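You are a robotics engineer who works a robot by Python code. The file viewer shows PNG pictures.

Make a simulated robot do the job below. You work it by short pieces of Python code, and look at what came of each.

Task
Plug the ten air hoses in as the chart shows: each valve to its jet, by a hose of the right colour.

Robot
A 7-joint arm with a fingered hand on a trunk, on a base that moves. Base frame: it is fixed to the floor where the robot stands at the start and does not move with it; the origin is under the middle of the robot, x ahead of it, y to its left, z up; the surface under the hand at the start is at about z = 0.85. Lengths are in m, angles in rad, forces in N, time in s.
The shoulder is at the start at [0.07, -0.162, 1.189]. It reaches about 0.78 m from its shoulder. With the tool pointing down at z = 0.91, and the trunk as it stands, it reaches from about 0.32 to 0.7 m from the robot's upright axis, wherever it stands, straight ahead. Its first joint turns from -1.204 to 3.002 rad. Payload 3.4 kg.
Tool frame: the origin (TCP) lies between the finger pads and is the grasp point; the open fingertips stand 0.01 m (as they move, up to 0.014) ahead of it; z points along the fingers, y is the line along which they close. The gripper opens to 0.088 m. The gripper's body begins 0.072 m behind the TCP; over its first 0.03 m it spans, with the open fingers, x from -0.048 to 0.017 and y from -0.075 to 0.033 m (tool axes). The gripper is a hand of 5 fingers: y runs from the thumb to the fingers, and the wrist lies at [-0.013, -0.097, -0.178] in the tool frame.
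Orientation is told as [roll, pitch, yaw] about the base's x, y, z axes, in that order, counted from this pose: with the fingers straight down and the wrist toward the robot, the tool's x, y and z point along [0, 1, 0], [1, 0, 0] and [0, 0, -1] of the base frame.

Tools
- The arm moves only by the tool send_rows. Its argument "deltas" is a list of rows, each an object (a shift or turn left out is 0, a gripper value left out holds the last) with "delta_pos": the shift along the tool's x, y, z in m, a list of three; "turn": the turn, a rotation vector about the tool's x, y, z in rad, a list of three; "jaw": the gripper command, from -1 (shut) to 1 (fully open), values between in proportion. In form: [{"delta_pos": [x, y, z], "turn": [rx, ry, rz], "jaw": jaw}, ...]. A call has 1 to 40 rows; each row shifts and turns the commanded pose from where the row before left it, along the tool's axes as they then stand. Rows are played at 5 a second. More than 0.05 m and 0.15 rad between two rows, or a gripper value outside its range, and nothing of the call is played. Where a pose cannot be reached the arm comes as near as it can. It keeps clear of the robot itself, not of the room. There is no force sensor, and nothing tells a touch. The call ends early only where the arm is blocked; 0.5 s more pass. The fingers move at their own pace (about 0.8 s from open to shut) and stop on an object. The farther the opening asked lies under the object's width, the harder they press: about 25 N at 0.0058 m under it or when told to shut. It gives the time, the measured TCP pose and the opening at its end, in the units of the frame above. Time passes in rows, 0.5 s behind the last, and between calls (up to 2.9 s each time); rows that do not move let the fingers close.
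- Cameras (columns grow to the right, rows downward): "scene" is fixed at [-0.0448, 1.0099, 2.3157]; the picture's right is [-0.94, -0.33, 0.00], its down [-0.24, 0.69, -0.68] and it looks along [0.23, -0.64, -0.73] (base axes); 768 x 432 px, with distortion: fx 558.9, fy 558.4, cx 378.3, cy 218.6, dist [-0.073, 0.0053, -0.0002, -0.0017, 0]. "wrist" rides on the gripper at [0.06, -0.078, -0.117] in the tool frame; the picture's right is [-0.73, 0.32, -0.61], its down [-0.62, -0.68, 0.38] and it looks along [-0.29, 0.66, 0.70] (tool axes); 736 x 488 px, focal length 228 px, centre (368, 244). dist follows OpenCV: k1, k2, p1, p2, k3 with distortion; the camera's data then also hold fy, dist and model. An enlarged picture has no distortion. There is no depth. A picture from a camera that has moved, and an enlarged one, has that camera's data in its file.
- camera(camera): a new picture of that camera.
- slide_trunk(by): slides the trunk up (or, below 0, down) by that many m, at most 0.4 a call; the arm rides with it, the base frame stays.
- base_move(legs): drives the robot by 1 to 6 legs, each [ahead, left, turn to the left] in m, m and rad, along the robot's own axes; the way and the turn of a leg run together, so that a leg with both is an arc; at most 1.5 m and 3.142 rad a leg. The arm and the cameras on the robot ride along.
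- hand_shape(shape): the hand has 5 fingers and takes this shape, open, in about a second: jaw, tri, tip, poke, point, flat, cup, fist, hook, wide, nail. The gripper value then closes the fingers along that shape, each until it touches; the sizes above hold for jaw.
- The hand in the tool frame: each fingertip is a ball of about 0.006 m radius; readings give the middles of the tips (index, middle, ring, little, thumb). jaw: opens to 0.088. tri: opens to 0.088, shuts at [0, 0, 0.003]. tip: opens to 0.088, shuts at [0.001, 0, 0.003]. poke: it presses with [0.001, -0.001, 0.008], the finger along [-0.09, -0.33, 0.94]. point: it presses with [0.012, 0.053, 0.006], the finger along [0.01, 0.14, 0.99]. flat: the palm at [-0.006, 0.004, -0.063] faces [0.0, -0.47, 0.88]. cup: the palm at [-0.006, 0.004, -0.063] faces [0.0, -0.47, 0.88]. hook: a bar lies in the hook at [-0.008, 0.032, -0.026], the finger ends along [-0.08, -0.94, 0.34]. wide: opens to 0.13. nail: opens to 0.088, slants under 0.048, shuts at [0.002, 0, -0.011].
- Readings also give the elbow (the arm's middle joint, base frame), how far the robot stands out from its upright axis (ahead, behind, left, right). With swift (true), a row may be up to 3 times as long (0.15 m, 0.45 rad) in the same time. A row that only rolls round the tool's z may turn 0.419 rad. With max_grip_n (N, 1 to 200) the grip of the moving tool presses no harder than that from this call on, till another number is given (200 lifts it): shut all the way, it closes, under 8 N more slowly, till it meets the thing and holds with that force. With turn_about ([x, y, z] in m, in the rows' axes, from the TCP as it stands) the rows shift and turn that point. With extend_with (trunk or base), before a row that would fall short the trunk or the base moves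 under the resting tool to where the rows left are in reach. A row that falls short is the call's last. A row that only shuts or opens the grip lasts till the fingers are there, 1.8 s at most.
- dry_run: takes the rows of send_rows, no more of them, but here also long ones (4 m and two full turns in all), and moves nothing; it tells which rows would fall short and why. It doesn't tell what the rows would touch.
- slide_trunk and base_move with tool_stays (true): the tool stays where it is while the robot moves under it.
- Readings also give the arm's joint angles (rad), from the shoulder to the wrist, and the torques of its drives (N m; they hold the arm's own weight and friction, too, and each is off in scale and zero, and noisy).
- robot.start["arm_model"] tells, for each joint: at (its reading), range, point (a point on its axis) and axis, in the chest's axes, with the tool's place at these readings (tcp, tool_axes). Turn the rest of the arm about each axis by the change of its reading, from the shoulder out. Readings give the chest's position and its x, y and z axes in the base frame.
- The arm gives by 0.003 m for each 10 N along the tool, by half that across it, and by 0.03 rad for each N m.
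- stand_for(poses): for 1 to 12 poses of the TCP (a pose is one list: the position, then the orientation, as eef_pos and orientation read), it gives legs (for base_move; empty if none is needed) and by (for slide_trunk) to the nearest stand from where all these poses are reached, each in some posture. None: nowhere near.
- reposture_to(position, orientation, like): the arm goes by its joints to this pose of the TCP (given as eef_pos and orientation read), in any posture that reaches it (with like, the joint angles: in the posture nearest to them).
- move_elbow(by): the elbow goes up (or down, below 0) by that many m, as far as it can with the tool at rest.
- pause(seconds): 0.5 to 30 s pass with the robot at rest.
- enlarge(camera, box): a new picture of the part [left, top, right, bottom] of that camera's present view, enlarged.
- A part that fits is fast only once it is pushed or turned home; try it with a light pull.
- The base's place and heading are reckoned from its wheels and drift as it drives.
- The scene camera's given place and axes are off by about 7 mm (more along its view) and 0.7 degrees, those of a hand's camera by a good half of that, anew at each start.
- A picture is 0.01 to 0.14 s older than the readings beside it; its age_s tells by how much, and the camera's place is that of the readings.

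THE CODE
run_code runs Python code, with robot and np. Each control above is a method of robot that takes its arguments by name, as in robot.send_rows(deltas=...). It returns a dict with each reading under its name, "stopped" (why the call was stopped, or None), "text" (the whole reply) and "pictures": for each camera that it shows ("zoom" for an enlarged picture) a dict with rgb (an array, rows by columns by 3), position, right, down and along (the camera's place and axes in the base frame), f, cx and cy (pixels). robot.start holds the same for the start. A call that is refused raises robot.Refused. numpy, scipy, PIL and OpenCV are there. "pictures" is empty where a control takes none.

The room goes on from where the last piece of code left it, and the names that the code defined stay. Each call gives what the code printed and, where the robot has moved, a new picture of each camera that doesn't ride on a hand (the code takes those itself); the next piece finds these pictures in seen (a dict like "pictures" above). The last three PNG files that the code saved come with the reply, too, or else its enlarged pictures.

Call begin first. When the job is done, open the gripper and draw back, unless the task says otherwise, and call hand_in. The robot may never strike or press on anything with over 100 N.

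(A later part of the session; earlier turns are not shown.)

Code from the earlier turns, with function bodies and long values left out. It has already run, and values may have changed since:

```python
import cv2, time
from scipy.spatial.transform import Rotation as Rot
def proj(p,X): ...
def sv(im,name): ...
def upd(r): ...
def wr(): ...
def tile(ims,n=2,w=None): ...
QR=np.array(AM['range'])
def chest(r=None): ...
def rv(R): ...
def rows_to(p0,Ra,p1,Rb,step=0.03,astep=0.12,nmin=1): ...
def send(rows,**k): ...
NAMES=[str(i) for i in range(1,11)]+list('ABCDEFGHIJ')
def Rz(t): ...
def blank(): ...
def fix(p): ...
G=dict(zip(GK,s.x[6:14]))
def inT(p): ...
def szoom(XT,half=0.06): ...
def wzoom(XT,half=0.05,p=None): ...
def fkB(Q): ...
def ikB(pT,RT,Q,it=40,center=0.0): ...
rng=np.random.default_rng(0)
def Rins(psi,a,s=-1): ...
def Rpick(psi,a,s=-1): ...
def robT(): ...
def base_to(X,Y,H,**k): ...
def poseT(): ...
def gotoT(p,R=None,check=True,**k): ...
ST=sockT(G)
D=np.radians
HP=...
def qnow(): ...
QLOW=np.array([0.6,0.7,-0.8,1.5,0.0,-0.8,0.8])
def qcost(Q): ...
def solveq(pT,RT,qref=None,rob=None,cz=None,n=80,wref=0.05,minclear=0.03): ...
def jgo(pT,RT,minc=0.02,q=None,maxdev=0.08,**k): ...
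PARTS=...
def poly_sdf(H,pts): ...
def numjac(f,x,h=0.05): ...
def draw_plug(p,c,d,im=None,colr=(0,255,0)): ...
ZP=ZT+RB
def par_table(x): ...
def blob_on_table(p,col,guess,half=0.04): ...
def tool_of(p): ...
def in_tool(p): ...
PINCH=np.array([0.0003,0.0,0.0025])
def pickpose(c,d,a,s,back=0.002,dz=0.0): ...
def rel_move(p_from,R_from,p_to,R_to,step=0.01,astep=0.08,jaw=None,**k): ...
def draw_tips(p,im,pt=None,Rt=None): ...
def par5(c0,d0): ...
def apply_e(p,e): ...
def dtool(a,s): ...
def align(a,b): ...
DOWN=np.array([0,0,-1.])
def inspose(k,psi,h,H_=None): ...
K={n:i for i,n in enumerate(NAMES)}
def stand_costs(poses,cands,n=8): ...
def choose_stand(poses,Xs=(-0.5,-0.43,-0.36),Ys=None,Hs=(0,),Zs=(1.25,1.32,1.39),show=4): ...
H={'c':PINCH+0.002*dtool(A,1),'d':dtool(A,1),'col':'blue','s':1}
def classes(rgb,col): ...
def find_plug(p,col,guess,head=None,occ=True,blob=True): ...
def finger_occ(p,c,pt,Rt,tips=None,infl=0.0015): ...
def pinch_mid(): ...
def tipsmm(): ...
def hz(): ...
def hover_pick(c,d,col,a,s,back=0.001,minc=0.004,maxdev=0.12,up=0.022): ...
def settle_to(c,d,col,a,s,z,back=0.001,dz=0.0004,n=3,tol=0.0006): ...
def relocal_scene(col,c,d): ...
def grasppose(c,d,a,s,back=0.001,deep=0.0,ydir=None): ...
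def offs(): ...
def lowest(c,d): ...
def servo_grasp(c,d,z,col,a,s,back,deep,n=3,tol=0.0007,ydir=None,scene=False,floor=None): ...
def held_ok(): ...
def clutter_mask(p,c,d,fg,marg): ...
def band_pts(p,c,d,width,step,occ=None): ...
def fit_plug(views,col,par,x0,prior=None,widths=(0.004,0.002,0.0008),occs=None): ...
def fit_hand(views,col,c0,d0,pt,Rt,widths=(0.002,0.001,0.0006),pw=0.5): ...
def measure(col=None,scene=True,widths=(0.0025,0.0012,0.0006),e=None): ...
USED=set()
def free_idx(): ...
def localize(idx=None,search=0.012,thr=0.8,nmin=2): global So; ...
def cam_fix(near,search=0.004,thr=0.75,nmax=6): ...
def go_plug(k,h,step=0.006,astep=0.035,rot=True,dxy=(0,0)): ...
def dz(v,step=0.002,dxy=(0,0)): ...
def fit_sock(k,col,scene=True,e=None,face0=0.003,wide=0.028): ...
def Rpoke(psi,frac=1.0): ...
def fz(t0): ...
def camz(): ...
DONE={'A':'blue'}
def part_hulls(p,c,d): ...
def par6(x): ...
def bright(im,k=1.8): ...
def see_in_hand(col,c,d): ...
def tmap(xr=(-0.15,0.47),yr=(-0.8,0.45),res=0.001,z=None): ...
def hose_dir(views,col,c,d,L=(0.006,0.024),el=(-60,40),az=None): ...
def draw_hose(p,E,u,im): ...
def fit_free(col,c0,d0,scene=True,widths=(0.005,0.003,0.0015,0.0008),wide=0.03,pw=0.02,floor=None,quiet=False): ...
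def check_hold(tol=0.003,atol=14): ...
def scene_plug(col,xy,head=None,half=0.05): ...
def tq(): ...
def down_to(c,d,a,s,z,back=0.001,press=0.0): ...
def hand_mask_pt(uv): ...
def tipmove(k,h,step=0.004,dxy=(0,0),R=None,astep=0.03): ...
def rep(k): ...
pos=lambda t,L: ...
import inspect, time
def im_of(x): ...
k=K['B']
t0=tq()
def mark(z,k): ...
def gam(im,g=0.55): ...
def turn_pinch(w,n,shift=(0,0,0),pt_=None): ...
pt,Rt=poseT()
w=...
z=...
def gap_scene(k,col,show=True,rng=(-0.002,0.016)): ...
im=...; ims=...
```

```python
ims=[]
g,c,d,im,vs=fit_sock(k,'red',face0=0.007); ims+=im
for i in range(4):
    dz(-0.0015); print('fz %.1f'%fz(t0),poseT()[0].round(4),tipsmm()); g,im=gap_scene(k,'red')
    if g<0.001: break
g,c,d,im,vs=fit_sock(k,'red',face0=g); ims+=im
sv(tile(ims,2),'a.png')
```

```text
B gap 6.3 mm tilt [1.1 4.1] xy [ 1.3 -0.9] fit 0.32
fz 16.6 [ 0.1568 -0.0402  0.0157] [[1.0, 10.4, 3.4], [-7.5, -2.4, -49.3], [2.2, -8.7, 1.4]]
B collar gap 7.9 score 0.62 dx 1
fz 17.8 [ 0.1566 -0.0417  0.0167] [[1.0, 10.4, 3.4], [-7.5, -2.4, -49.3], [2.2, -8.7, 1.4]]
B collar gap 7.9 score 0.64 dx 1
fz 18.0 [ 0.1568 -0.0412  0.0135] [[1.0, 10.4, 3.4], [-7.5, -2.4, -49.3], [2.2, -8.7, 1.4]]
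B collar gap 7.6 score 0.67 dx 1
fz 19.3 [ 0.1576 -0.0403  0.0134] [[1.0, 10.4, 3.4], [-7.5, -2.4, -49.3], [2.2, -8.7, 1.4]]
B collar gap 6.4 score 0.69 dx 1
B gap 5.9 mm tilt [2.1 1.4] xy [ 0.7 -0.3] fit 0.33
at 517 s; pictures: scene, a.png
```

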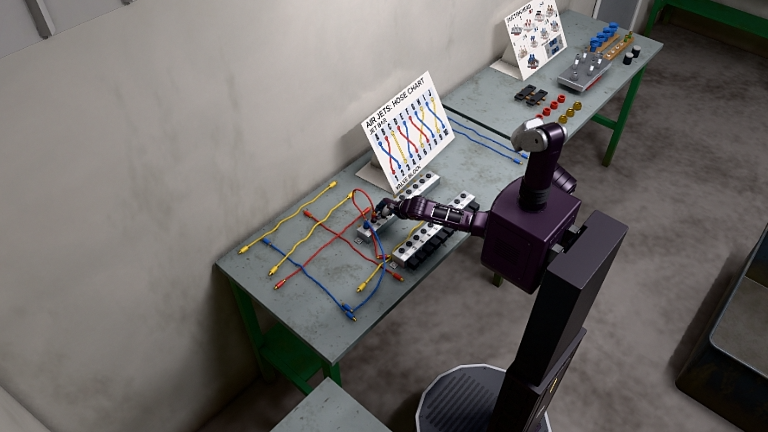

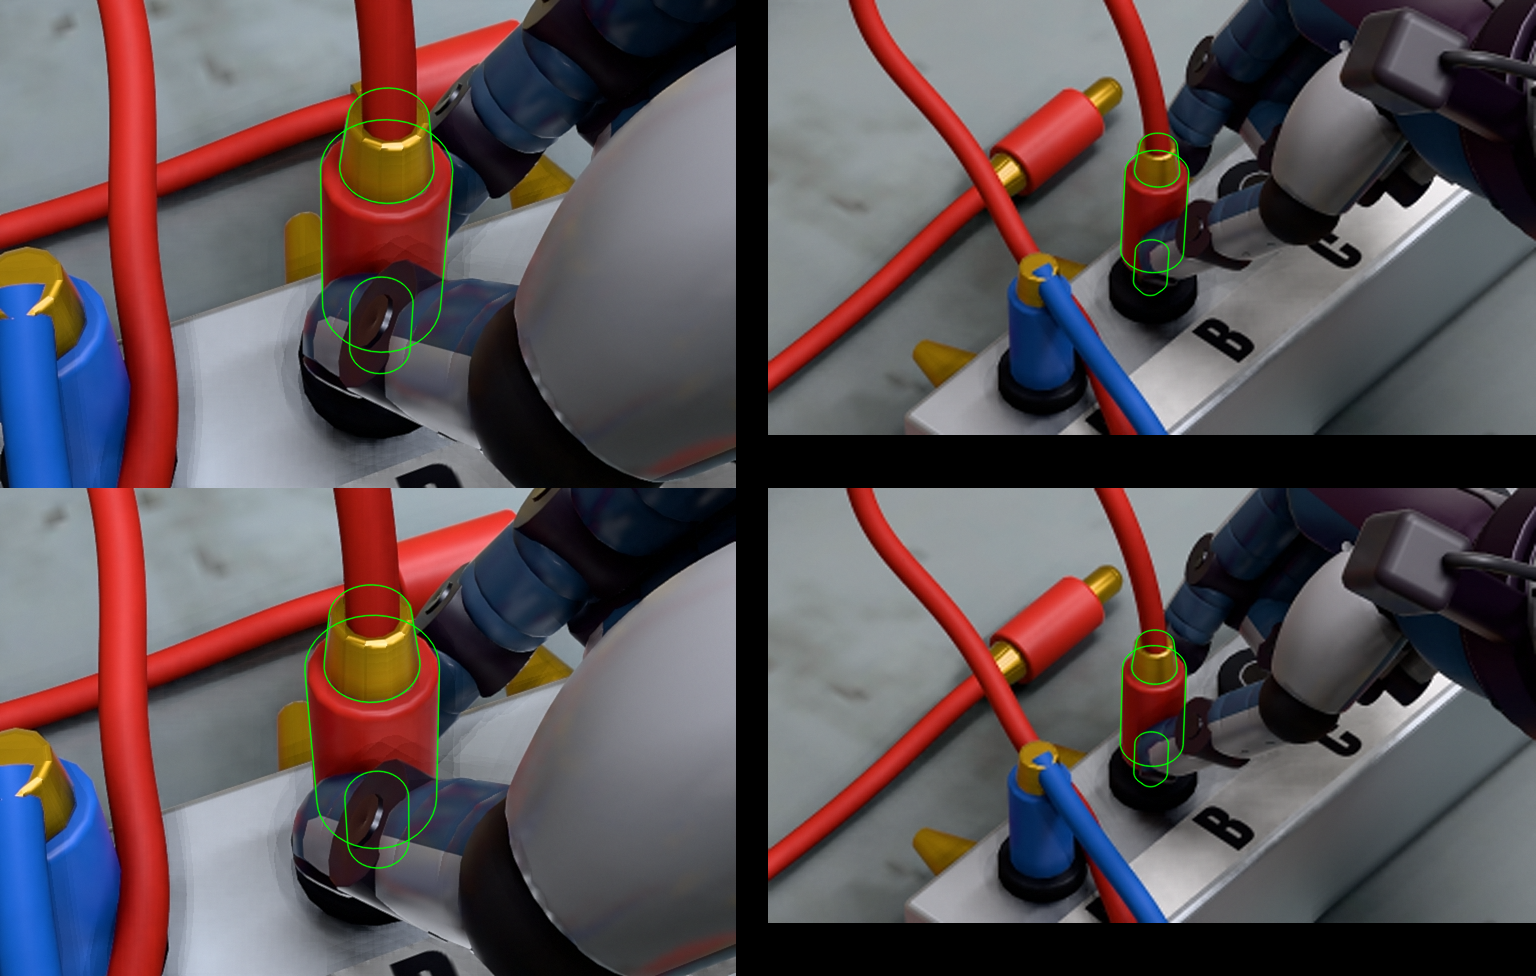

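```python
pt,Rt=poseT(); w=Rt[:,1]*D(-8)
turn_pinch(w,6); print('fz %.1f'%fz(t0),poseT()[0].round(4),tipsmm()); g,im=gap_scene(k,'red')
ims=[]
for i in range(2):
    if g<0.001: break
    dz(-0.0015); print('fz %.1f'%fz(t0),poseT()[0].round(4),tipsmm()); g,im=gap_scene(k,'red')
g,c,d,im,vs=fit_sock(k,'red',face0=g); ims+=im
sv(tile(ims+[gam(szoom(ST[K['D']],0.05)['rgb'])],2),'a.png')
```

```text
fz 14.5 [ 0.157  -0.0407  0.0101] [[1.0, 10.4, 3.4], [-7.5, -2.4, -49.3], [2.2, -8.7, 1.4]]
B collar gap 2.2 score 0.67 dx 0
fz 15.2 [ 0.1559 -0.0398  0.0095] [[1.4, 11.0, 3.1], [-7.5, -2.4, -49.3], [0.6, -8.6, 0.7]]
B collar gap 2.2 score 0.69 dx 0
fz 16.6 [ 0.1557 -0.0396  0.009 ] [[0.9, 10.1, 3.3], [-7.5, -2.4, -49.3], [-0.3, -8.3, 2.5]]
B collar gap -0.2 score 0.67 dx 0
B gap 5.5 mm tilt [ 3.9 -1.9] xy [-0.9  1.8] fit 0.39
at 520 s; pictures: scene, a.png
```

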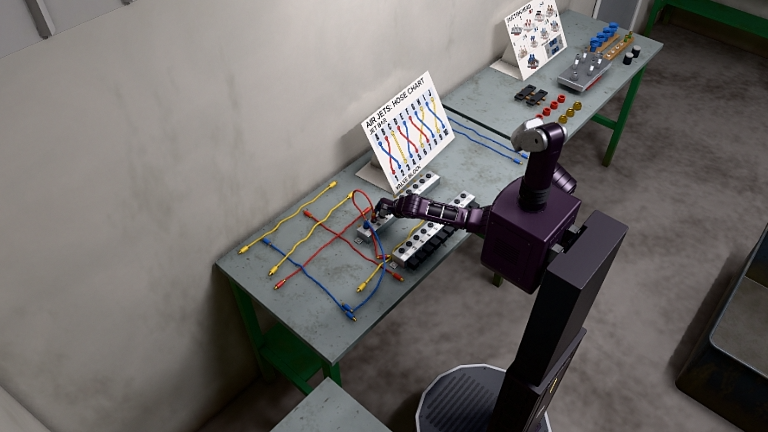

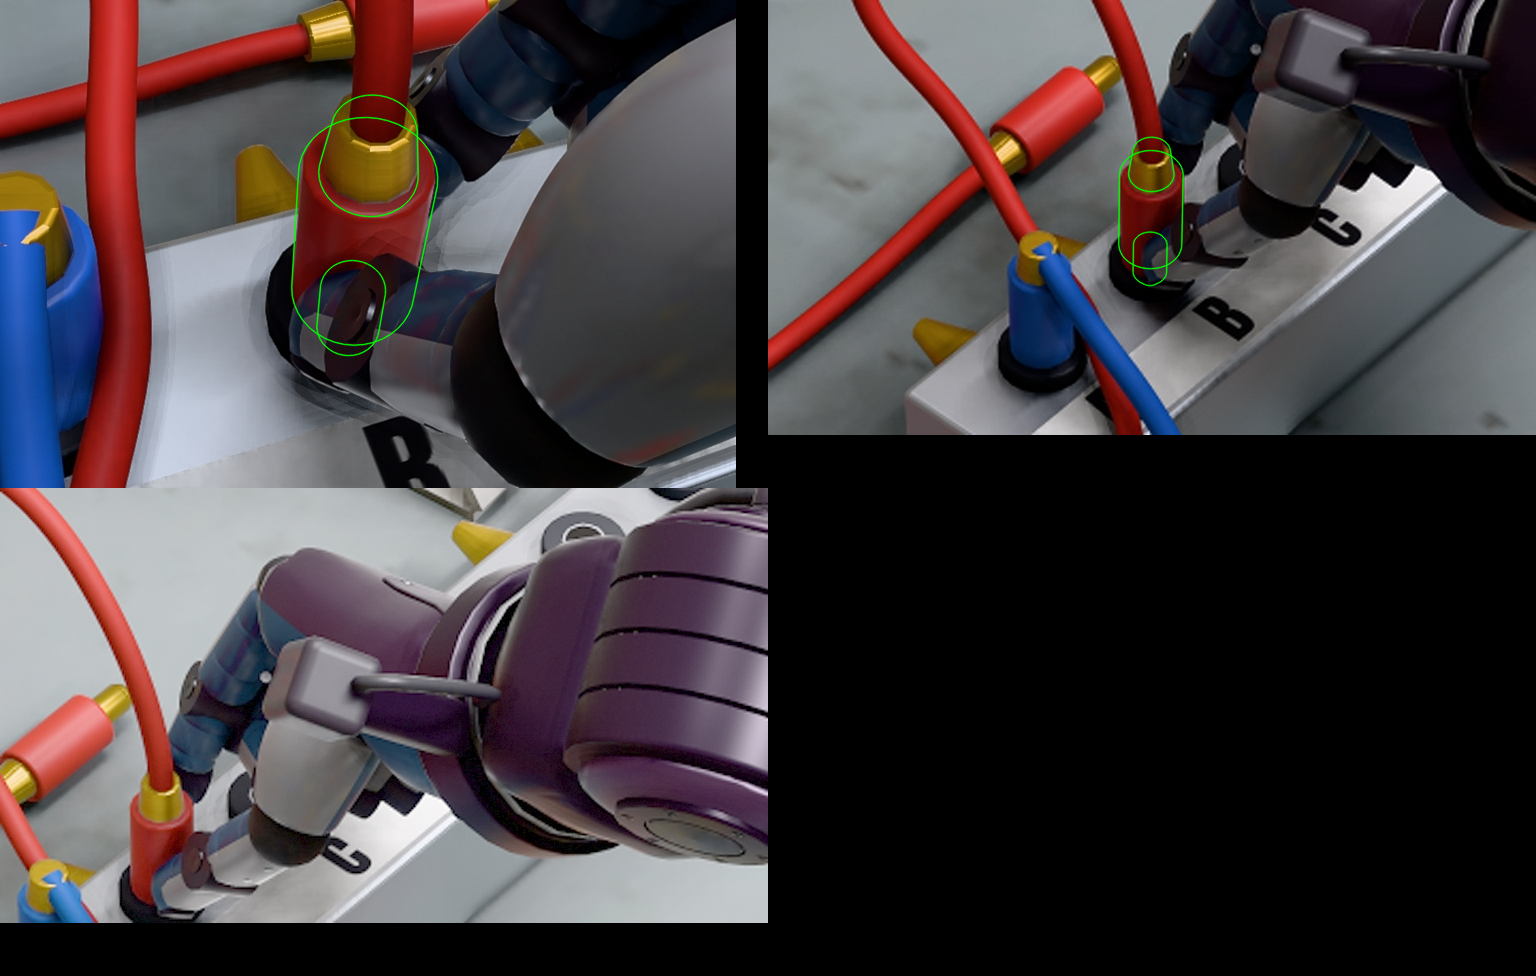

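```python
dz(0.005); print('fz %.1f'%fz(t0),poseT()[0].round(4)); g,im=gap_scene(k,'red')
send([{'jaw':-0.45}],max_grip_n=11); print(tipsmm(),poseT()[0].round(4))
pt,Rt=poseT(); back=-Rt[:,2]*0.03+np.array([0,0,0.005])
rel_move(pt,Rt,pt+back,Rt,step=0.006)
g,im0=gap_scene(k,'red'); g,c,d,im,vs=fit_sock(k,'red',face0=0.0)
sv(tile(im+[im0,wr()['rgb']],2),'a.png')
```

```text
fz 8.8 [ 0.1559 -0.0394  0.0096]
B collar gap -0.5 score 0.67 dx 0
[[0.5, 17.4, 2.7], [-7.0, -2.9, -41.4], [0.3, -19.1, 2.9]] [ 0.1564 -0.0417  0.0071]
B collar gap -0.5 score 0.68 dx 0
B gap 3.6 mm tilt [ 3.5 -1.2] xy [-0.1  0.8] fit 0.37
at 524 s; pictures: scene, a.png
```

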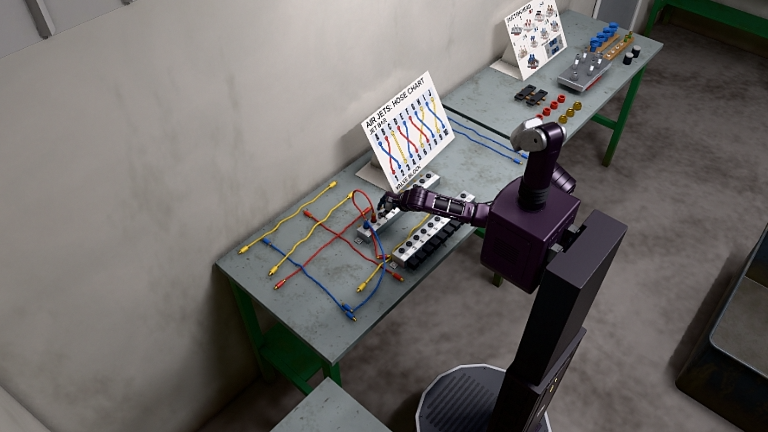

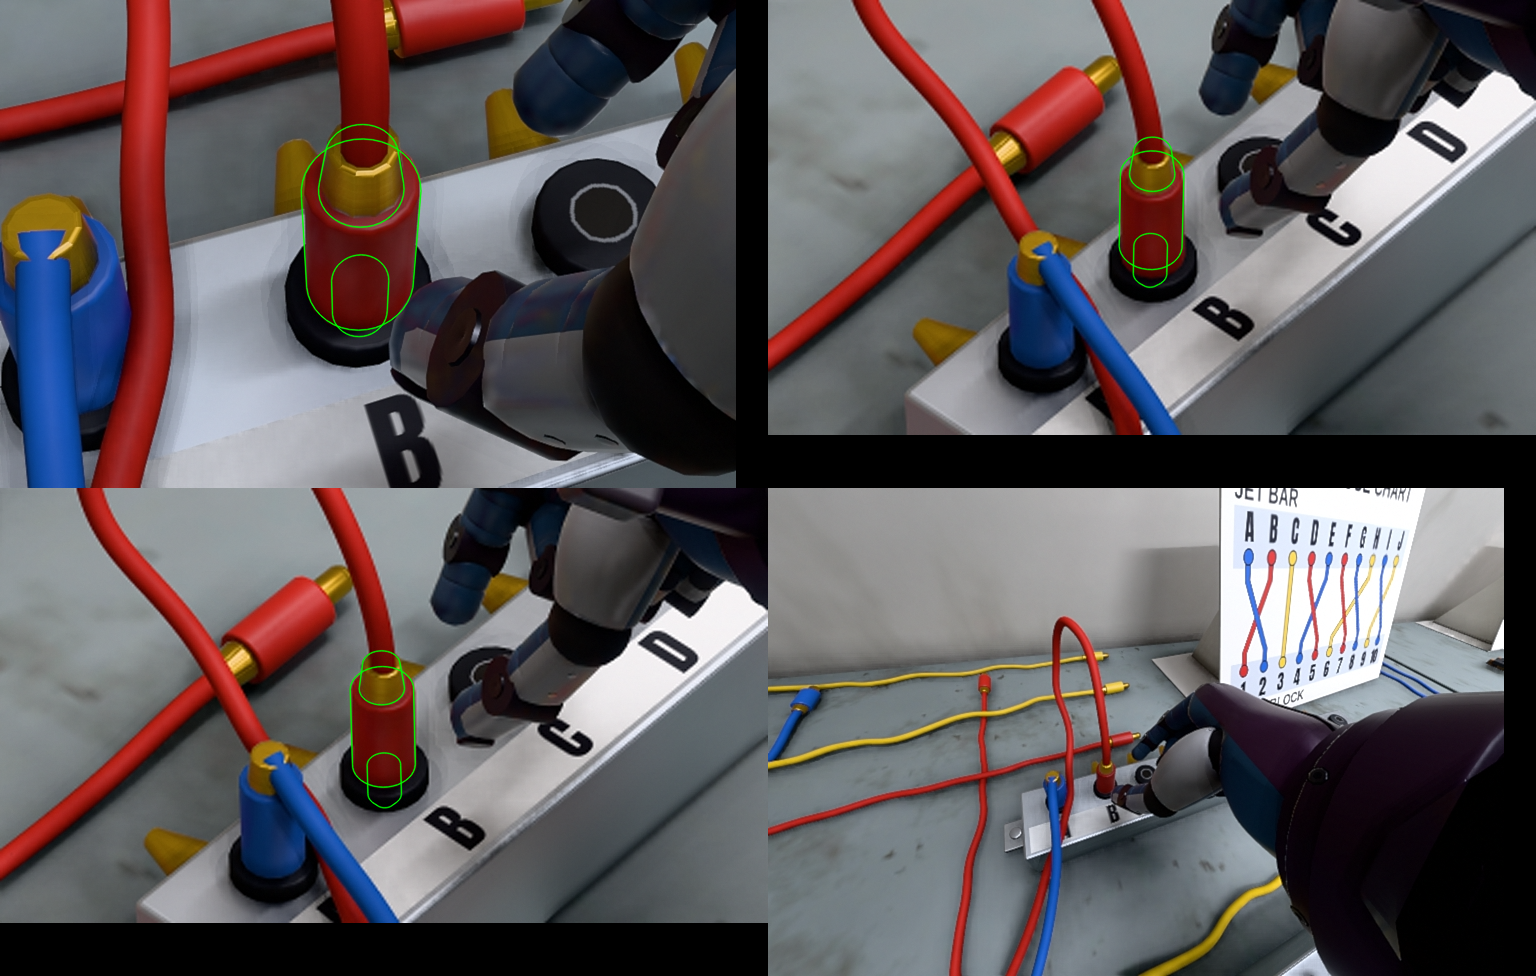

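```python
USED.add(K['B']); DONE['B']='red'
pt,Rt=poseT()
gotoT(pt+[-0.04,-0.03,0.05],Rt,step=0.02)
a=szoom([0.05,0.04,ZP],0.05); b=szoom([0.0,0.26,ZP],0.05); c_=szoom(ST[k]+[0,0.02,0.01],0.02)
sv(tile([a['rgb'],b['rgb'],gam(c_['rgb'])],2),'a.png')
```

```text
at 525 s; pictures: scene, a.png
```

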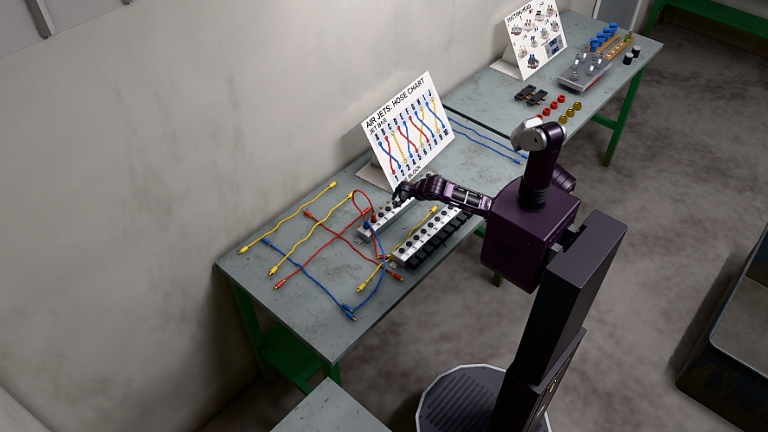

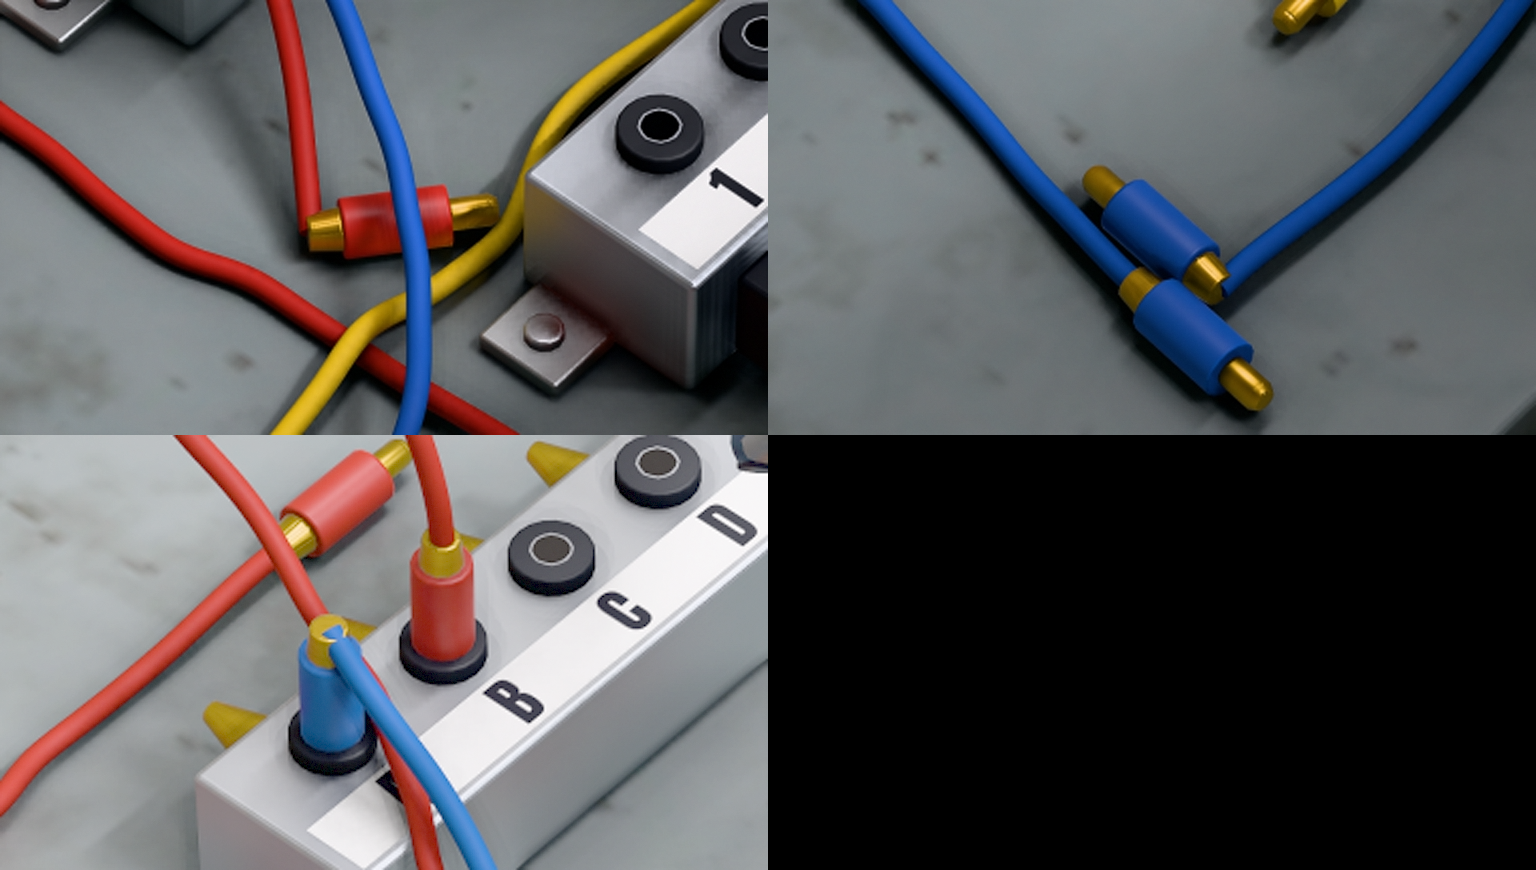

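```python
c,d,hs=scene_plug('red',[0.047,0.033],head=D(-135))
print(np.degrees(np.arctan2(d[1],d[0])))
for a_ in (60,75,90):
    pg,Rg=pickpose(c,d,D(a_),-1); q,cost=solveq(pg,Rg); print(a_,None if q is None else q.round(2),cost)
pg,Rg=pickpose(c,d,D(65),-1)
pi=(ST[0]+[0,0,0.015],Rins(D(-40),D(35)))
print(HP); print(QR)
st=choose_stand([(pg,Rg),pi],Xs=(-0.55,-0.48,-0.41),Ys=(-0.05,0.05,0.14),Hs=(-60,-40,-20,0),Zs=(1.25,1.32,1.39))
sv(draw_plug(hs,c,d),'a.png')
```

```text
scene plug [ 0.0479  0.0396 -0.0381] [-0.629 -0.777  0.   ] 0.32
-129.00649351330244
60 None 99
75 [ 1.15 -0.2  -2.21  0.83 -2.1   1.36 -1.13] 4.548977108193101
90 None 99
[[ 0.     0.012  0.002  0.007]
 [ 0.    -0.012  0.002  0.007]
 [ 0.     0.03  -0.03   0.01 ]
 [ 0.    -0.03  -0.03   0.012]
 [-0.04   0.02  -0.042  0.008]
 [-0.025  0.022 -0.036  0.008]
 [-0.04   0.02  -0.08   0.012]
 [ 0.008  0.02  -0.08   0.012]
 [-0.013 -0.04  -0.1    0.035]
 [-0.013 -0.07  -0.14   0.04 ]
 [ 0.065 -0.085 -0.125  0.024]]
[[-1.1519  2.9671]
 [-0.4014  2.5656]
 [-2.5656  2.5656]
 [ 0.0349  2.5133]
 [-2.8623  2.8623]
 [-1.4137  1.4137]
 [-3.002   3.002 ]]
here [20. 20.] [(1.25, [20.0, 20.0]), (1.32, [20.0, 3.59]), (1.39, [20.0, 0.54])]
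[-0.48  0.14  0.    1.32] [4.   0.81]
[-0.41  0.05  0.    1.39] [7.74 0.58]
[-0.55  0.14  0.    1.39] [20.    0.21]
[-0.48  0.14 -0.35  1.39] [20.    0.27]
at 525 s; pictures: a.png
```

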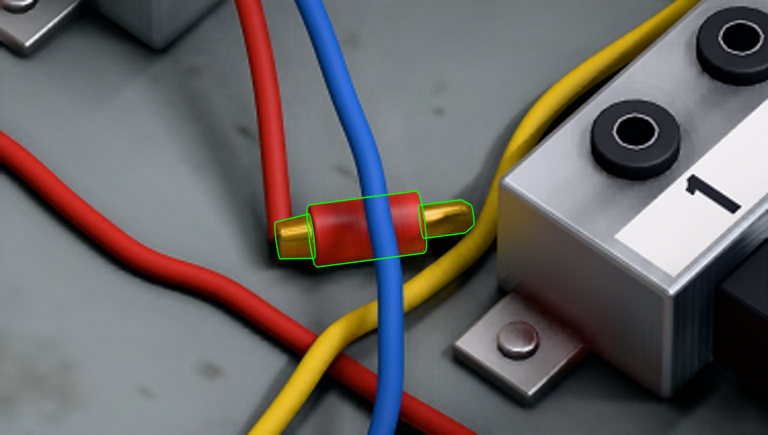

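```python
t=time.time()
for a_ in (62,75):
    pg,Rg=pickpose(c,d,D(a_),-1)
    st=choose_stand([(pg,Rg),pi],Xs=(-0.58,-0.5,-0.42),Ys=(0.14,),Hs=(0,30,60,90),Zs=(1.25,1.32,1.39,1.45),show=6)
print(time.time()-t, robot.start['chest position'], robot.start['arm_model'])
blank()
```

```text
here [20. 20.] [(1.25, [20.0, 20.0]), (1.32, [20.0, 3.03]), (1.39, [20.0, 0.63]), (1.45, [20.0, 0.41])]
[-0.5   0.14  1.05  1.45] [1.22 0.71]
[-0.5   0.14  0.52  1.39] [1.8 0.4]
[-0.58  0.14  1.05  1.39] [1.7 0.5]
[-0.58  0.14  1.05  1.32] [1.24 1.03]
[-0.58  0.14  1.57  1.32] [1.21 1.56]
[-0.58  0.14  0.52  1.32] [2.84 0.45]
here [20. 20.] [(1.25, [20.0, 20.0]), (1.32, [20.0, 20.0]), (1.39, [20.0, 0.54]), (1.45, [20.0, 0.44])]
[-0.58  0.14  1.05  1.39] [0.51 0.58]
[-0.5   0.14  1.05  1.45] [0.6  0.69]
[-0.5   0.14  0.52  1.45] [1.13 0.3 ]
[-0.58  0.14  1.57  1.39] [0.59 0.88]
[-0.58  0.14  0.52  1.32] [1.4  0.46]
[-0.5   0.14  0.52  1.39] [1.46 0.4 ]
0.34241318702697754 [-0.001, -0.0032, 1.189] {'at': [0.06074, 1.83242, 0.23771, 2.03854, -1.53083, 1.15192, -2.57733], 'range': [[-1.15192, 2.96706], [-0.40143, 2.56563], [-2.56563, 2.56563], [0.03491, 2.51327], [-2.86234, 2.86234], [-1.41372, 1.41372], [-3.00197, 3.00197]], 'point': [[0.0699, -0.0923, 0.0002], [0.0699, -0.1589, 0.0004], [0.0685, -0.2483, 0.0245], [0.0923, -0.4554, 0.089], [0.1761, -0.4382, 0.1108], [0.3289, -0.3512, 0.1353], [0.362, -0.3513, 0.0914]], 'axis': [[0.0, -1.0, 0.0023], [-0.9982, -0.0001, -0.0608], [-0.0157, -0.9654, 0.2604], [-0.2922, 0.2535, 0.9222], [0.8606, 0.4902, 0.1379], [-0.4285, 0.8434, -0.3243], [0.6016, -0.0015, -0.7988]], 'slides': [False, False, False, False, False, False, False], 'tcp': [0.4257, -0.339, -0.0426], 'tool_axes': [[-0.0015, 1.0, -0.0031], [1.0, 0.0015, -0.0003], [-0.0003, -0.0031, -1.0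]]}
at 525 s; pictures: n.png
```

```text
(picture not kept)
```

```python
pt,Rt=poseT()
gotoT([0.02,-0.06,0.14],Rins(D(-30),D(10)),step=0.03)
r=upd(robot.slide_trunk(by=1.42-chest()[0][2],tool_stays=True)); print(r['stopped'],chest()[0])
base_to(-0.52,0.14,D(60),tool_stays=True)
print(poseT()[0],qnow().round(2))
p=localize(search=0.03); p=localize()
sv(tile([wr()['rgb']],1),'a.png')
```

```text
None [-0.1105  0.0705  1.4174]
base [-0.5184  0.1359  1.0757] None
[ 0.0243 -0.0464  0.139 ] [ 1.43  2.18 -2.42  1.96  0.13 -0.75  2.38]
localized ['1', '2', 'C', 'D', 'E'] res 38.28 shift [ 6.8  8.9 -3.6] turn [  1.8   0.6 -15.9]
localized ['2', 'C', 'D', 'E'] res 0.01 shift [-2.2  1.3 -0.5] turn [-0.1 -0.3 -4.2]
at 541 s; pictures: scene, a.png
```

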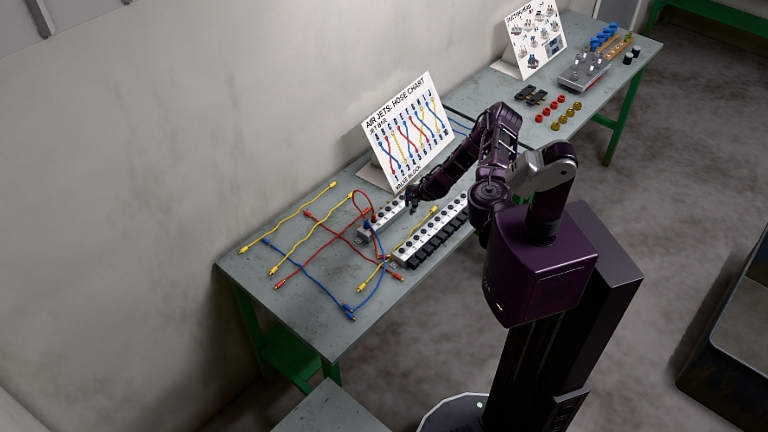

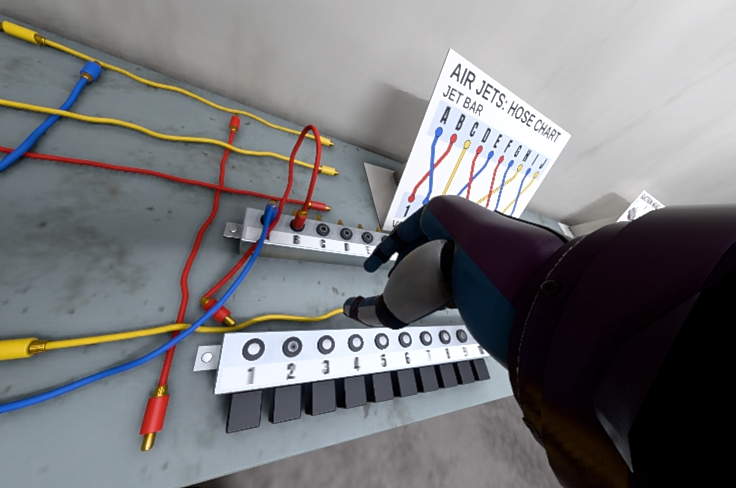

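```python
def overlay(p):
    im=p['rgb'].copy()
    for i,uv in enumerate(proj(p,ST)):
        if np.isfinite(uv).all() and abs(uv).max()<3000: cv2.circle(im,tuple(uv.round().astype(int).tolist()),2,(0,255,0),-1)
    return im
pw=inT(fix(wr()))
c,d,hs=scene_plug('yellow',[0.057,-0.245],head=D(-90))
def Rfree(psi,tilt,pitch=0): return Rz(psi)@Rot.from_rotvec([0,-pitch,0]).as_matrix()@Rins(0,tilt)
print(Rfree(0,0,D(30))[:,2], Rpick(0,D(60))[:,2], Rins(0,D(-30))[:,2])
kC=K['C']
keys=[pickpose(c,d,D(58),-1),([0.06,-0.45,0.04],Rfree(0,D(-30))),([0.07,-0.42,0.43],Rfree(D(-20),D(-20),D(45))),([0.11,-0.22,0.25],Rfree(D(-50),D(5),D(15))),(ST[kC]+[0,0,0.015],Rins(D(-60),D(38)))]
st=choose_stand(keys,Xs=(-0.58,-0.5,-0.42,-0.36),Ys=(-0.3,-0.2,-0.1,0.0,0.1),Hs=(-20,0,30,60),Zs=(1.25,1.32,1.39,1.45),show=8)
sv(tile([overlay(pw),draw_plug(hs,c,d)],2),'a.png')
```

```text
scene plug [ 0.0563 -0.2442 -0.0381] [ 0.103 -0.995  0.   ] 0.19
[ 0.5    0.    -0.866] [ 0.    -0.5   -0.866] [ 0.    -0.5   -0.866]
here [20.   20.   20.    3.78  0.44] [(1.25, [3.1, 20.0, 20.0, 20.0, 3.15]), (1.32, [1.88, 20.0, 20.0, 20.0, 0.45]), (1.39, [0.89, 20.0, 20.0, 20.0, 0.35]), (1.45, [20.0, 20.0, 20.0, 3.28, 1.21])]
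[-0.36  0.1   0.    1.45] [ 0.16  0.16  1.02 20.    0.39]
[-0.5   0.1   0.52  1.32] [ 0.19  0.25 20.    1.24  0.68]
[-0.58 -0.1   1.05  1.39] [ 0.25  1.08 20.    1.15  0.51]
[-0.42  0.1   0.52  1.39] [ 0.28  0.57 20.    2.14  0.38]
[-0.5   0.1   0.52  1.25] [ 0.29  0.16 20.    1.97  1.04]
[-0.42  0.1   0.52  1.45] [ 0.21  1.19 20.    2.06  0.6 ]
[-0.5  -0.1   1.05  1.45] [ 0.37  0.63 20.    2.89  0.56]
[-0.5   0.1   0.52  1.39] [ 0.15  3.1  20.    1.14  0.29]
at 541 s; pictures: a.png
```

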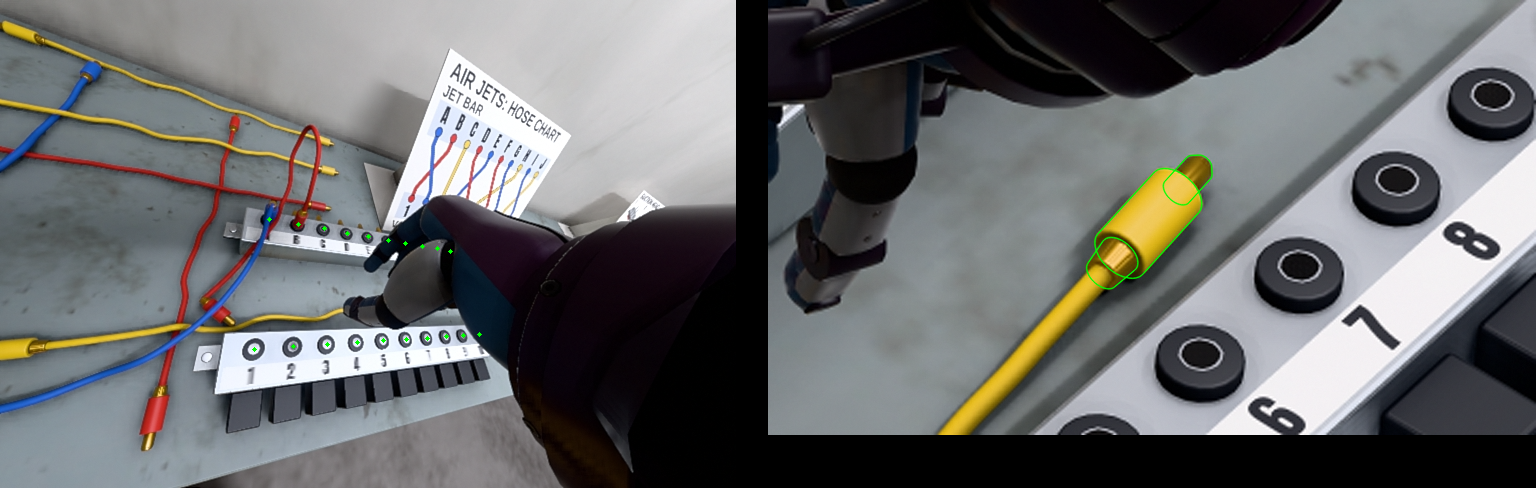

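```python
print(QLOW)
blank()
```

```text
[ 0.6  0.7 -0.8  1.5  0.  -0.8  0.8]
at 541 s; pictures: n.png
```

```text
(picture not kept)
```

```python
def interp(keys,step=0.05,astep=0.25):
    out=[(np.array(keys[0][0],float),keys[0][1])]
    for (pa,Ra),(pb,Rb) in zip(keys[:-1],keys[1:]):
        pa=np.array(pa,float);pb=np.array(pb,float);w=rv(Ra.T@Rb);n=max(1,int(np.ceil(np.linalg.norm(pb-pa)/step)),int(np.ceil(np.linalg.norm(w)/astep)))
        out+=[(pa+(pb-pa)*i/n,Ra@Rot.from_rotvec(w*i/n).as_matrix()) for i in range(1,n+1)]
    return out
def qc2(Q): return qcost(Q)+2*np.exp(-(Q[...,3]-0.3)/0.2)
def track(keys,cands,n=8,q0=None):
    C=np.repeat(np.array(cands,float),n,0); m=len(C); M=Rot.from_euler('z',-C[:,2:3]).as_matrix(); O=np.c_[C[:,0],C[:,1],C[:,3]-G['z']]
    Q=np.clip(QLOW+rng.normal(0,0.6,(m,7)),QR[:,0],QR[:,1]) if q0 is None else np.tile(q0,(m,1))
    worst=np.zeros(m); tot=np.zeros(m); path=interp(keys); QS=[]
    for i,(p,R) in enumerate(path):
        pT=np.einsum('nij,nj->ni',M,p-O); RT=M@R
        if i==0: Q,err,P=ikB(pT,RT,Q,it=24)
        for rep_ in range((8 if q0 is None else 0) if i==0 else 1):
            pp,RR,P,A=fkB(Q); J=np.concatenate([np.cross(A,pp[:,None]-P),0.25*A],2).transpose(0,2,1); nv=np.linalg.svd(J)[2][:,-1]
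            cs=np.stack([qc2(Q+s_*nv) for s_ in (-0.15,0,0.15)],1); Q=np.clip(Q+(cs.argmin(1)-1)[:,None]*0.15*nv,QR[:,0],QR[:,1])
            Q,err,P=ikB(pT,RT,Q,it=6)
        ez=P[:,3,2]+O[:,2]; wz=P[:,5,2]+O[:,2]
        ok=(err<2e-3)&(Q[:,0]>-0.6)&(Q[:,1]<2.0)&((P[:,3,1]<-0.17)|(P[:,3,0]>0.24))&(ez>0.12)
        cc=np.where(ok,qc2(Q),20); worst=np.maximum(worst,cc); tot+=cc; QS.append(Q.copy())
    sc=(worst+tot/len(path)).reshape(-1,n); j=sc.argmin(1); idx=np.arange(len(j))*n+j
    return sc.min(1),worst[idx],np.array(QS)[:,idx]
def plan_stand(keys,Xs=(-0.58,-0.5,-0.42,-0.35),Ys=(-0.3,-0.2,-0.1,0.0,0.07,0.14),Hs=(-20,0,20,40,60),Zs=(1.25,1.32,1.39,1.44),show=6,n=5):
    r=robT(); cands=[np.r_[r,chest()[0][2]]]+[np.r_[r,z] for z in Zs]+[np.array([x,y,D(h),z]) for x in Xs for y in Ys for h in Hs for z in Zs]
    sc,w,QS=track(keys,cands,n); print('here',sc[:1+len(Zs)].round(2))
    for i in np.argsort(sc)[:show]: print(cands[i][:2].round(2),round(np.degrees(cands[i][2])),round(cands[i][3],2),'score %.2f worst %.2f'%(sc[i],w[i]),QS[0,i].round(2),QS[-1,i].round(2))
    i=int(sc.argmin()); return cands[i],QS[0,i]
t=time.time()
keys=[pickpose(c,d,D(58),-1),([0.06,-0.42,0.03],Rfree(0,D(-30))),([0.07,-0.42,0.42],Rfree(D(-10),D(-25),D(30))),([0.10,-0.22,0.27],Rfree(D(-35),D(5),D(15))),(ST[kC]+[0,0,0.015],Rins(D(-55),D(38)))]
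st,q0=plan_stand(keys); print(time.time()-t)
blank()
```

```text
here [35.34 38.46 37.67 33.62 33.06]
[-0.5   0.14] 20 1.32 score 1.08 worst 0.74 [ 0.32  1.2  -1.04  1.33  0.1  -0.71  1.09] [ 0.36  0.91 -0.67  1.35  0.07 -0.81  2.26]
[-0.5   0.14] 0 1.32 score 1.29 worst 0.90 [ 0.76  0.81 -1.3   1.15  0.17 -0.73  0.76] [ 0.9   0.57 -1.35  1.08  0.15 -0.74  2.34]
[-0.42  0.14] -20 1.32 score 1.45 worst 1.01 [ 0.8   0.59 -1.38  1.3   0.09 -0.83  0.65] [ 0.94  0.33 -1.52  1.23  0.09 -0.84  2.34]
[-0.58  0.07] 0 1.25 score 1.49 worst 0.95 [ 1.13  0.63 -1.62  1.05  0.45 -0.84  0.74] [ 1.19  0.27 -1.57  0.68  0.5  -0.7   2.2 ]
[-0.5   0.07] -20 1.25 score 1.55 worst 0.97 [ 1.07  0.37 -1.55  1.21  0.3  -0.99  0.65] [ 1.19  0.02 -1.68  0.91  0.4  -0.83  2.3 ]
[-0.42  0.14] -20 1.25 score 1.62 worst 1.07 [ 1.09  0.7  -1.67  1.54  0.26 -0.96  0.78] [ 1.18  0.41 -1.71  1.46  0.28 -0.97  2.43]
4.813684701919556
at 541 s; pictures: n.png
```

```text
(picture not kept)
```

```python
base_to(-0.5,0.14,D(20))
pt,Rt=poseT(); print(pt)
ph=np.array([-0.03,-0.16,0.16]); Rh=Rfree(0,D(-15))
q,cst=solveq(ph,Rh,qref=q0,wref=0.3); print(q,cst)
jgo(ph,Rh,q=q,minc=0.03,maxdev=0.2)
r=upd(robot.slide_trunk(by=1.32-chest()[0][2],tool_stays=True)); print(r['stopped'],chest()[0],qnow().round(2))
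p=localize(search=0.02); p=localize()
send([{'jaw':-0.35}],max_grip_n=11)
sv(overlay(inT(fix(wr()))),'a.png'); print(PINCH)
```

```text
base [-0.4997  0.136   0.3296] None
[-0.2193 -0.3611  0.1402]
[-0.2946  0.4242 -1.0919  1.3588 -1.1696 -0.7442  1.3119] 0.3020977716315588
jgo q [-0.29  0.42 -1.09  1.36 -1.17 -0.74  1.31] margin 0.67 dev 0.154 clear ('valve', 0.155)
None [-0.1138  0.1882  1.3229] [ 0.85  1.75 -1.32  2.26  0.58 -1.03  1.2 ]
localized ['1', '2', '3', '4', '5', '6', '7', '8', '9', '10', 'C', 'D', 'E', 'F', 'G', 'H'] res 0.03 shift [-3.6 -6.6  0.7] turn [-0.8  1.3 10.6]
localized ['1', '2', '3', '4', '5', '6', '7', '8', '9', '10', 'C', 'D', 'E', 'F', 'G', 'H'] res 0.03 shift [-0.   0.   0.7] turn [-0.8  1.3  0. ]
[0.0003 0.     0.0025]
at 550 s; pictures: scene, a.png
```

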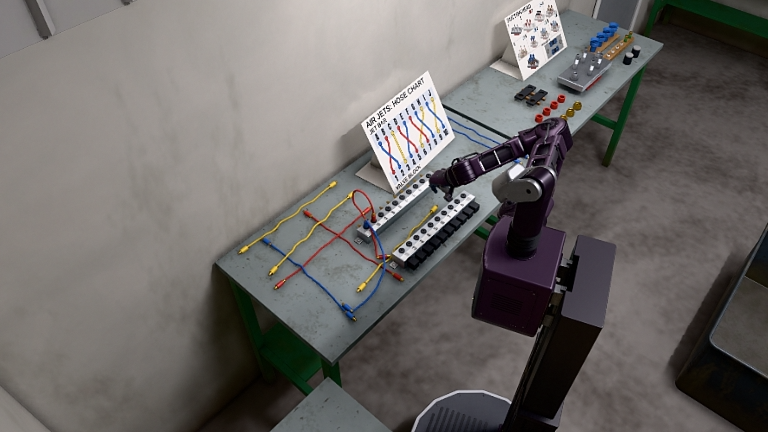

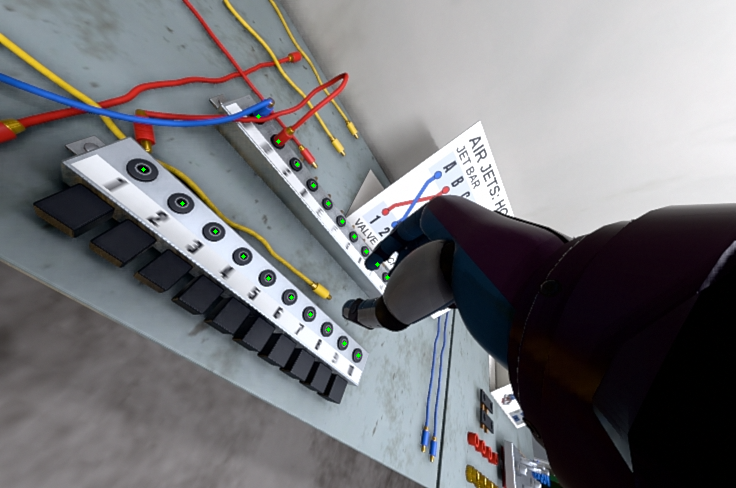

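```python
col='yellow'; a=D(58)
pg,Rg=pickpose(c,d,a,-1); jgo(pg+[0,0,0.08],Rg,minc=0.02,maxdev=0.15,qref=q0,wref=0.3)
c,d,z=hover_pick(c,d,col,a,-1)
def dry(keys):
    pt,Rt=poseT(); rows=[]
    for p_,R_ in keys:
        p_=np.array(p_,float); rows+=rows_to(pt,Rt,p_,R_,0.12,0.4); pt,Rt=p_,R_
    t=robot.dry_run(deltas=rows[:40])['text']; ok='every row is in reach' in t
    print(len(rows),'rows',t[:120 if ok else 600]); return ok
keys[0]=pickpose(c,d,a,-1); dry(keys)
sv(draw_plug(z,c,d),'a.png')
```

```text
jgo q [ 0.08  0.47 -1.39  0.9  -1.26 -0.93  1.05] margin 0.49 dev 0.227 clear ('valve', 0.046)
Traceback (most recent call last):
  File "code121", line 3, in <module>
    pg,Rg=pickpose(c,d,a,-1); jgo(pg+[0,0,0.08],Rg,minc=0.02,maxdev=0.15,qref=q0,wref=0.3)
                              ~~~^^^^^^^^^^^^^^^^^^^^^^^^^^^^^^^^^^^^^^^^^^^^^^^^^^^^^^^^^
  File "code25", line 26, in jgo
    if min(pc.values())<minc or dev>maxdev: raise RuntimeError('path: %s dev %.3f'%(pc,dev))
                                            ^^^^^^^^^^^^^^^^^^^^^^^^^^^^^^^^^^^^^^^^^^^^^^^^
RuntimeError: path: {'table': 0.082, 'valve': 0.046, 'jet': 0.067, 'wall': 0.338, 'ltable': 0.559, 'chart': 0.158} dev 0.227
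at 550 s; pictures: none, as the robot has not moved
```

```python
def hover2(c,d,col,a,s=-1,back=0.001,up=0.022,via=0.07):
    pg,Rg=pickpose(c,d,a,s,back); off=Rg@np.array([-0.004*s,-0.008 if s>0 else 0,0])
    if via and gotoT(pg+off+[0,0,via],Rg,step=0.03,astep=0.12) is None: raise RuntimeError('no reach')
    if gotoT(pg+off+[0,0,up],Rg,step=0.015) is None: raise RuntimeError('no reach')
    z=wzoom(c,0.035); c,d,e=find_plug(z,col,c,np.arctan2(d[1],d[0]),blob=False); print('plug',c.round(4),d.round(3),round(e,2),'q',qnow().round(2))
    return c,d,z
def dry(keys):
    pt,Rt=poseT(); rows=[]
    for p_,R_ in keys:
        p_=np.array(p_,float); rows+=rows_to(pt,Rt,p_,R_,0.12,0.4); pt,Rt=p_,R_
    t=robot.dry_run(deltas=rows[:40])['text']; ok='every row is in reach' in t
    print(len(rows),'rows',t[:120 if ok else 600]); return ok
c,d,z=hover2(c,d,col,a)
keys[0]=pickpose(c,d,a,-1); dry(keys)
sv(draw_plug(z,c,d),'a.png')
```

```text
plug [ 0.0571 -0.2436 -0.0381] [ 0.118 -0.993  0.   ] 0.4 q [ 0.61  1.28 -1.43  1.46  0.12 -0.78  1.24]
13 rows every row is in reach
fingertips at the last pose, as now bent (base frame): [[0.414, -0.283, 0.906], [0.377, -0.267, 0.
at 553 s; pictures: scene, a.png
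```

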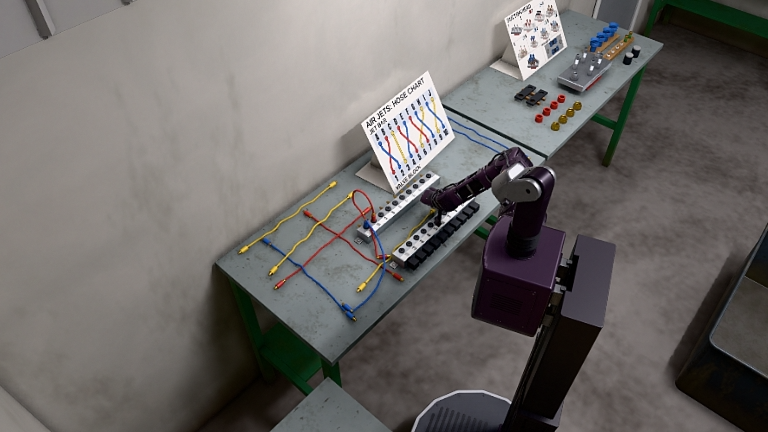

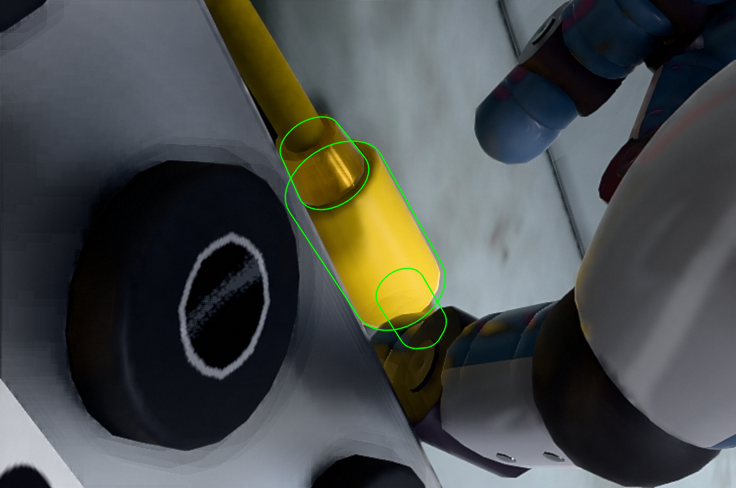

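```python
def touch_down(t0,fmax=3.5,zmin=-0.0372,n=6):
    for i in range(n):
        dz(-0.0015); f=fz(t0); zt=poseT()[0][2]; print(' z %.4f fz %.1f'%(zt,f))
        if f>fmax or zt<zmin: break
    return f,zt
send([{'jaw':-0.5}]); z=wzoom(c,0.035)
H['col']=col
t0=down_to(c+[0.0015,0,0],d,a,-1,z); print(poseT()[0])
f,zt=touch_down(t0)
z=hz(); sv(tile([z['rgb'],szoom(c+[0,0,0.02],0.05)['rgb']],2),'a.png')
```

```text
[ 0.0598 -0.2418 -0.0306]
 z -0.0333 fz 0.8
 z -0.0337 fz 0.8
 z -0.0340 fz 2.7
 z -0.0345 fz 6.4
at 557 s; pictures: scene, a.png
```

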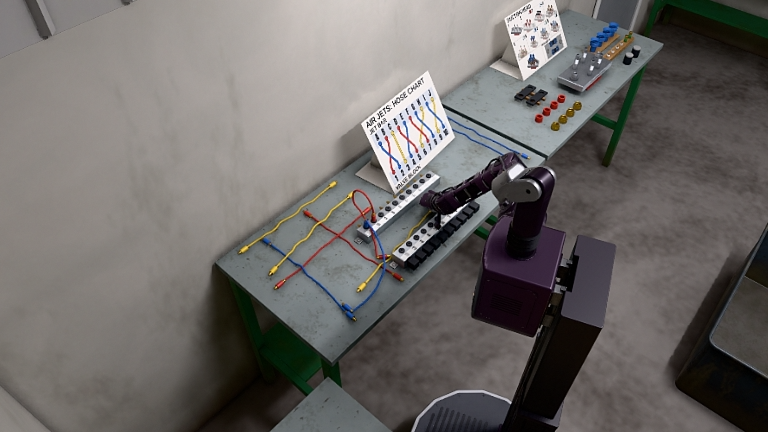

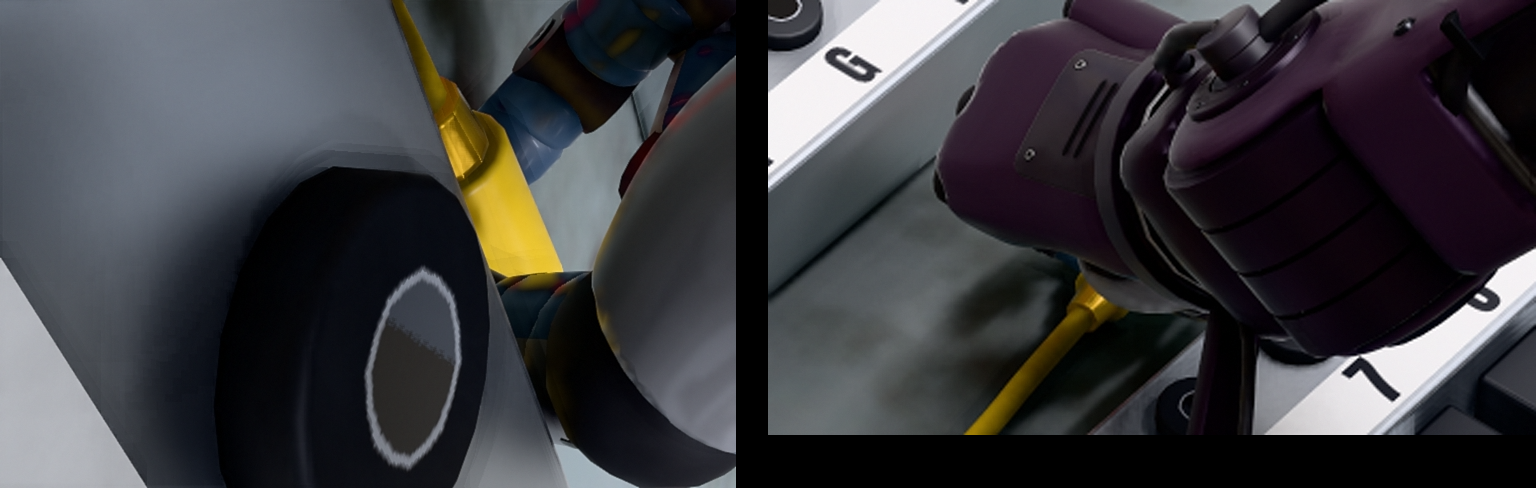

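```python
dz(0.002); print(fz(t0),poseT()[0]); dz(0.0,dxy=(0.002,0)); dz(0.0,dxy=(0.002,0)); print(fz(t0),poseT()[0])
dz(-0.002); print(fz(t0),poseT()[0],tipsmm())
z=hz(); sv(tile([z['rgb'],wr()['rgb']],2),'a.png')
```

```text
2.9481954799842427 [ 0.0576 -0.2418 -0.0368]
0.17867070753996217 [ 0.0624 -0.2413 -0.0356]
3.46308900974143 [ 0.0614 -0.2424 -0.0351] [[-0.1, 17.3, 3.2], [-6.9, -3.6, -39.8], [-0.2, -18.3, 1.7]]
at 560 s; pictures: scene, a.png
```

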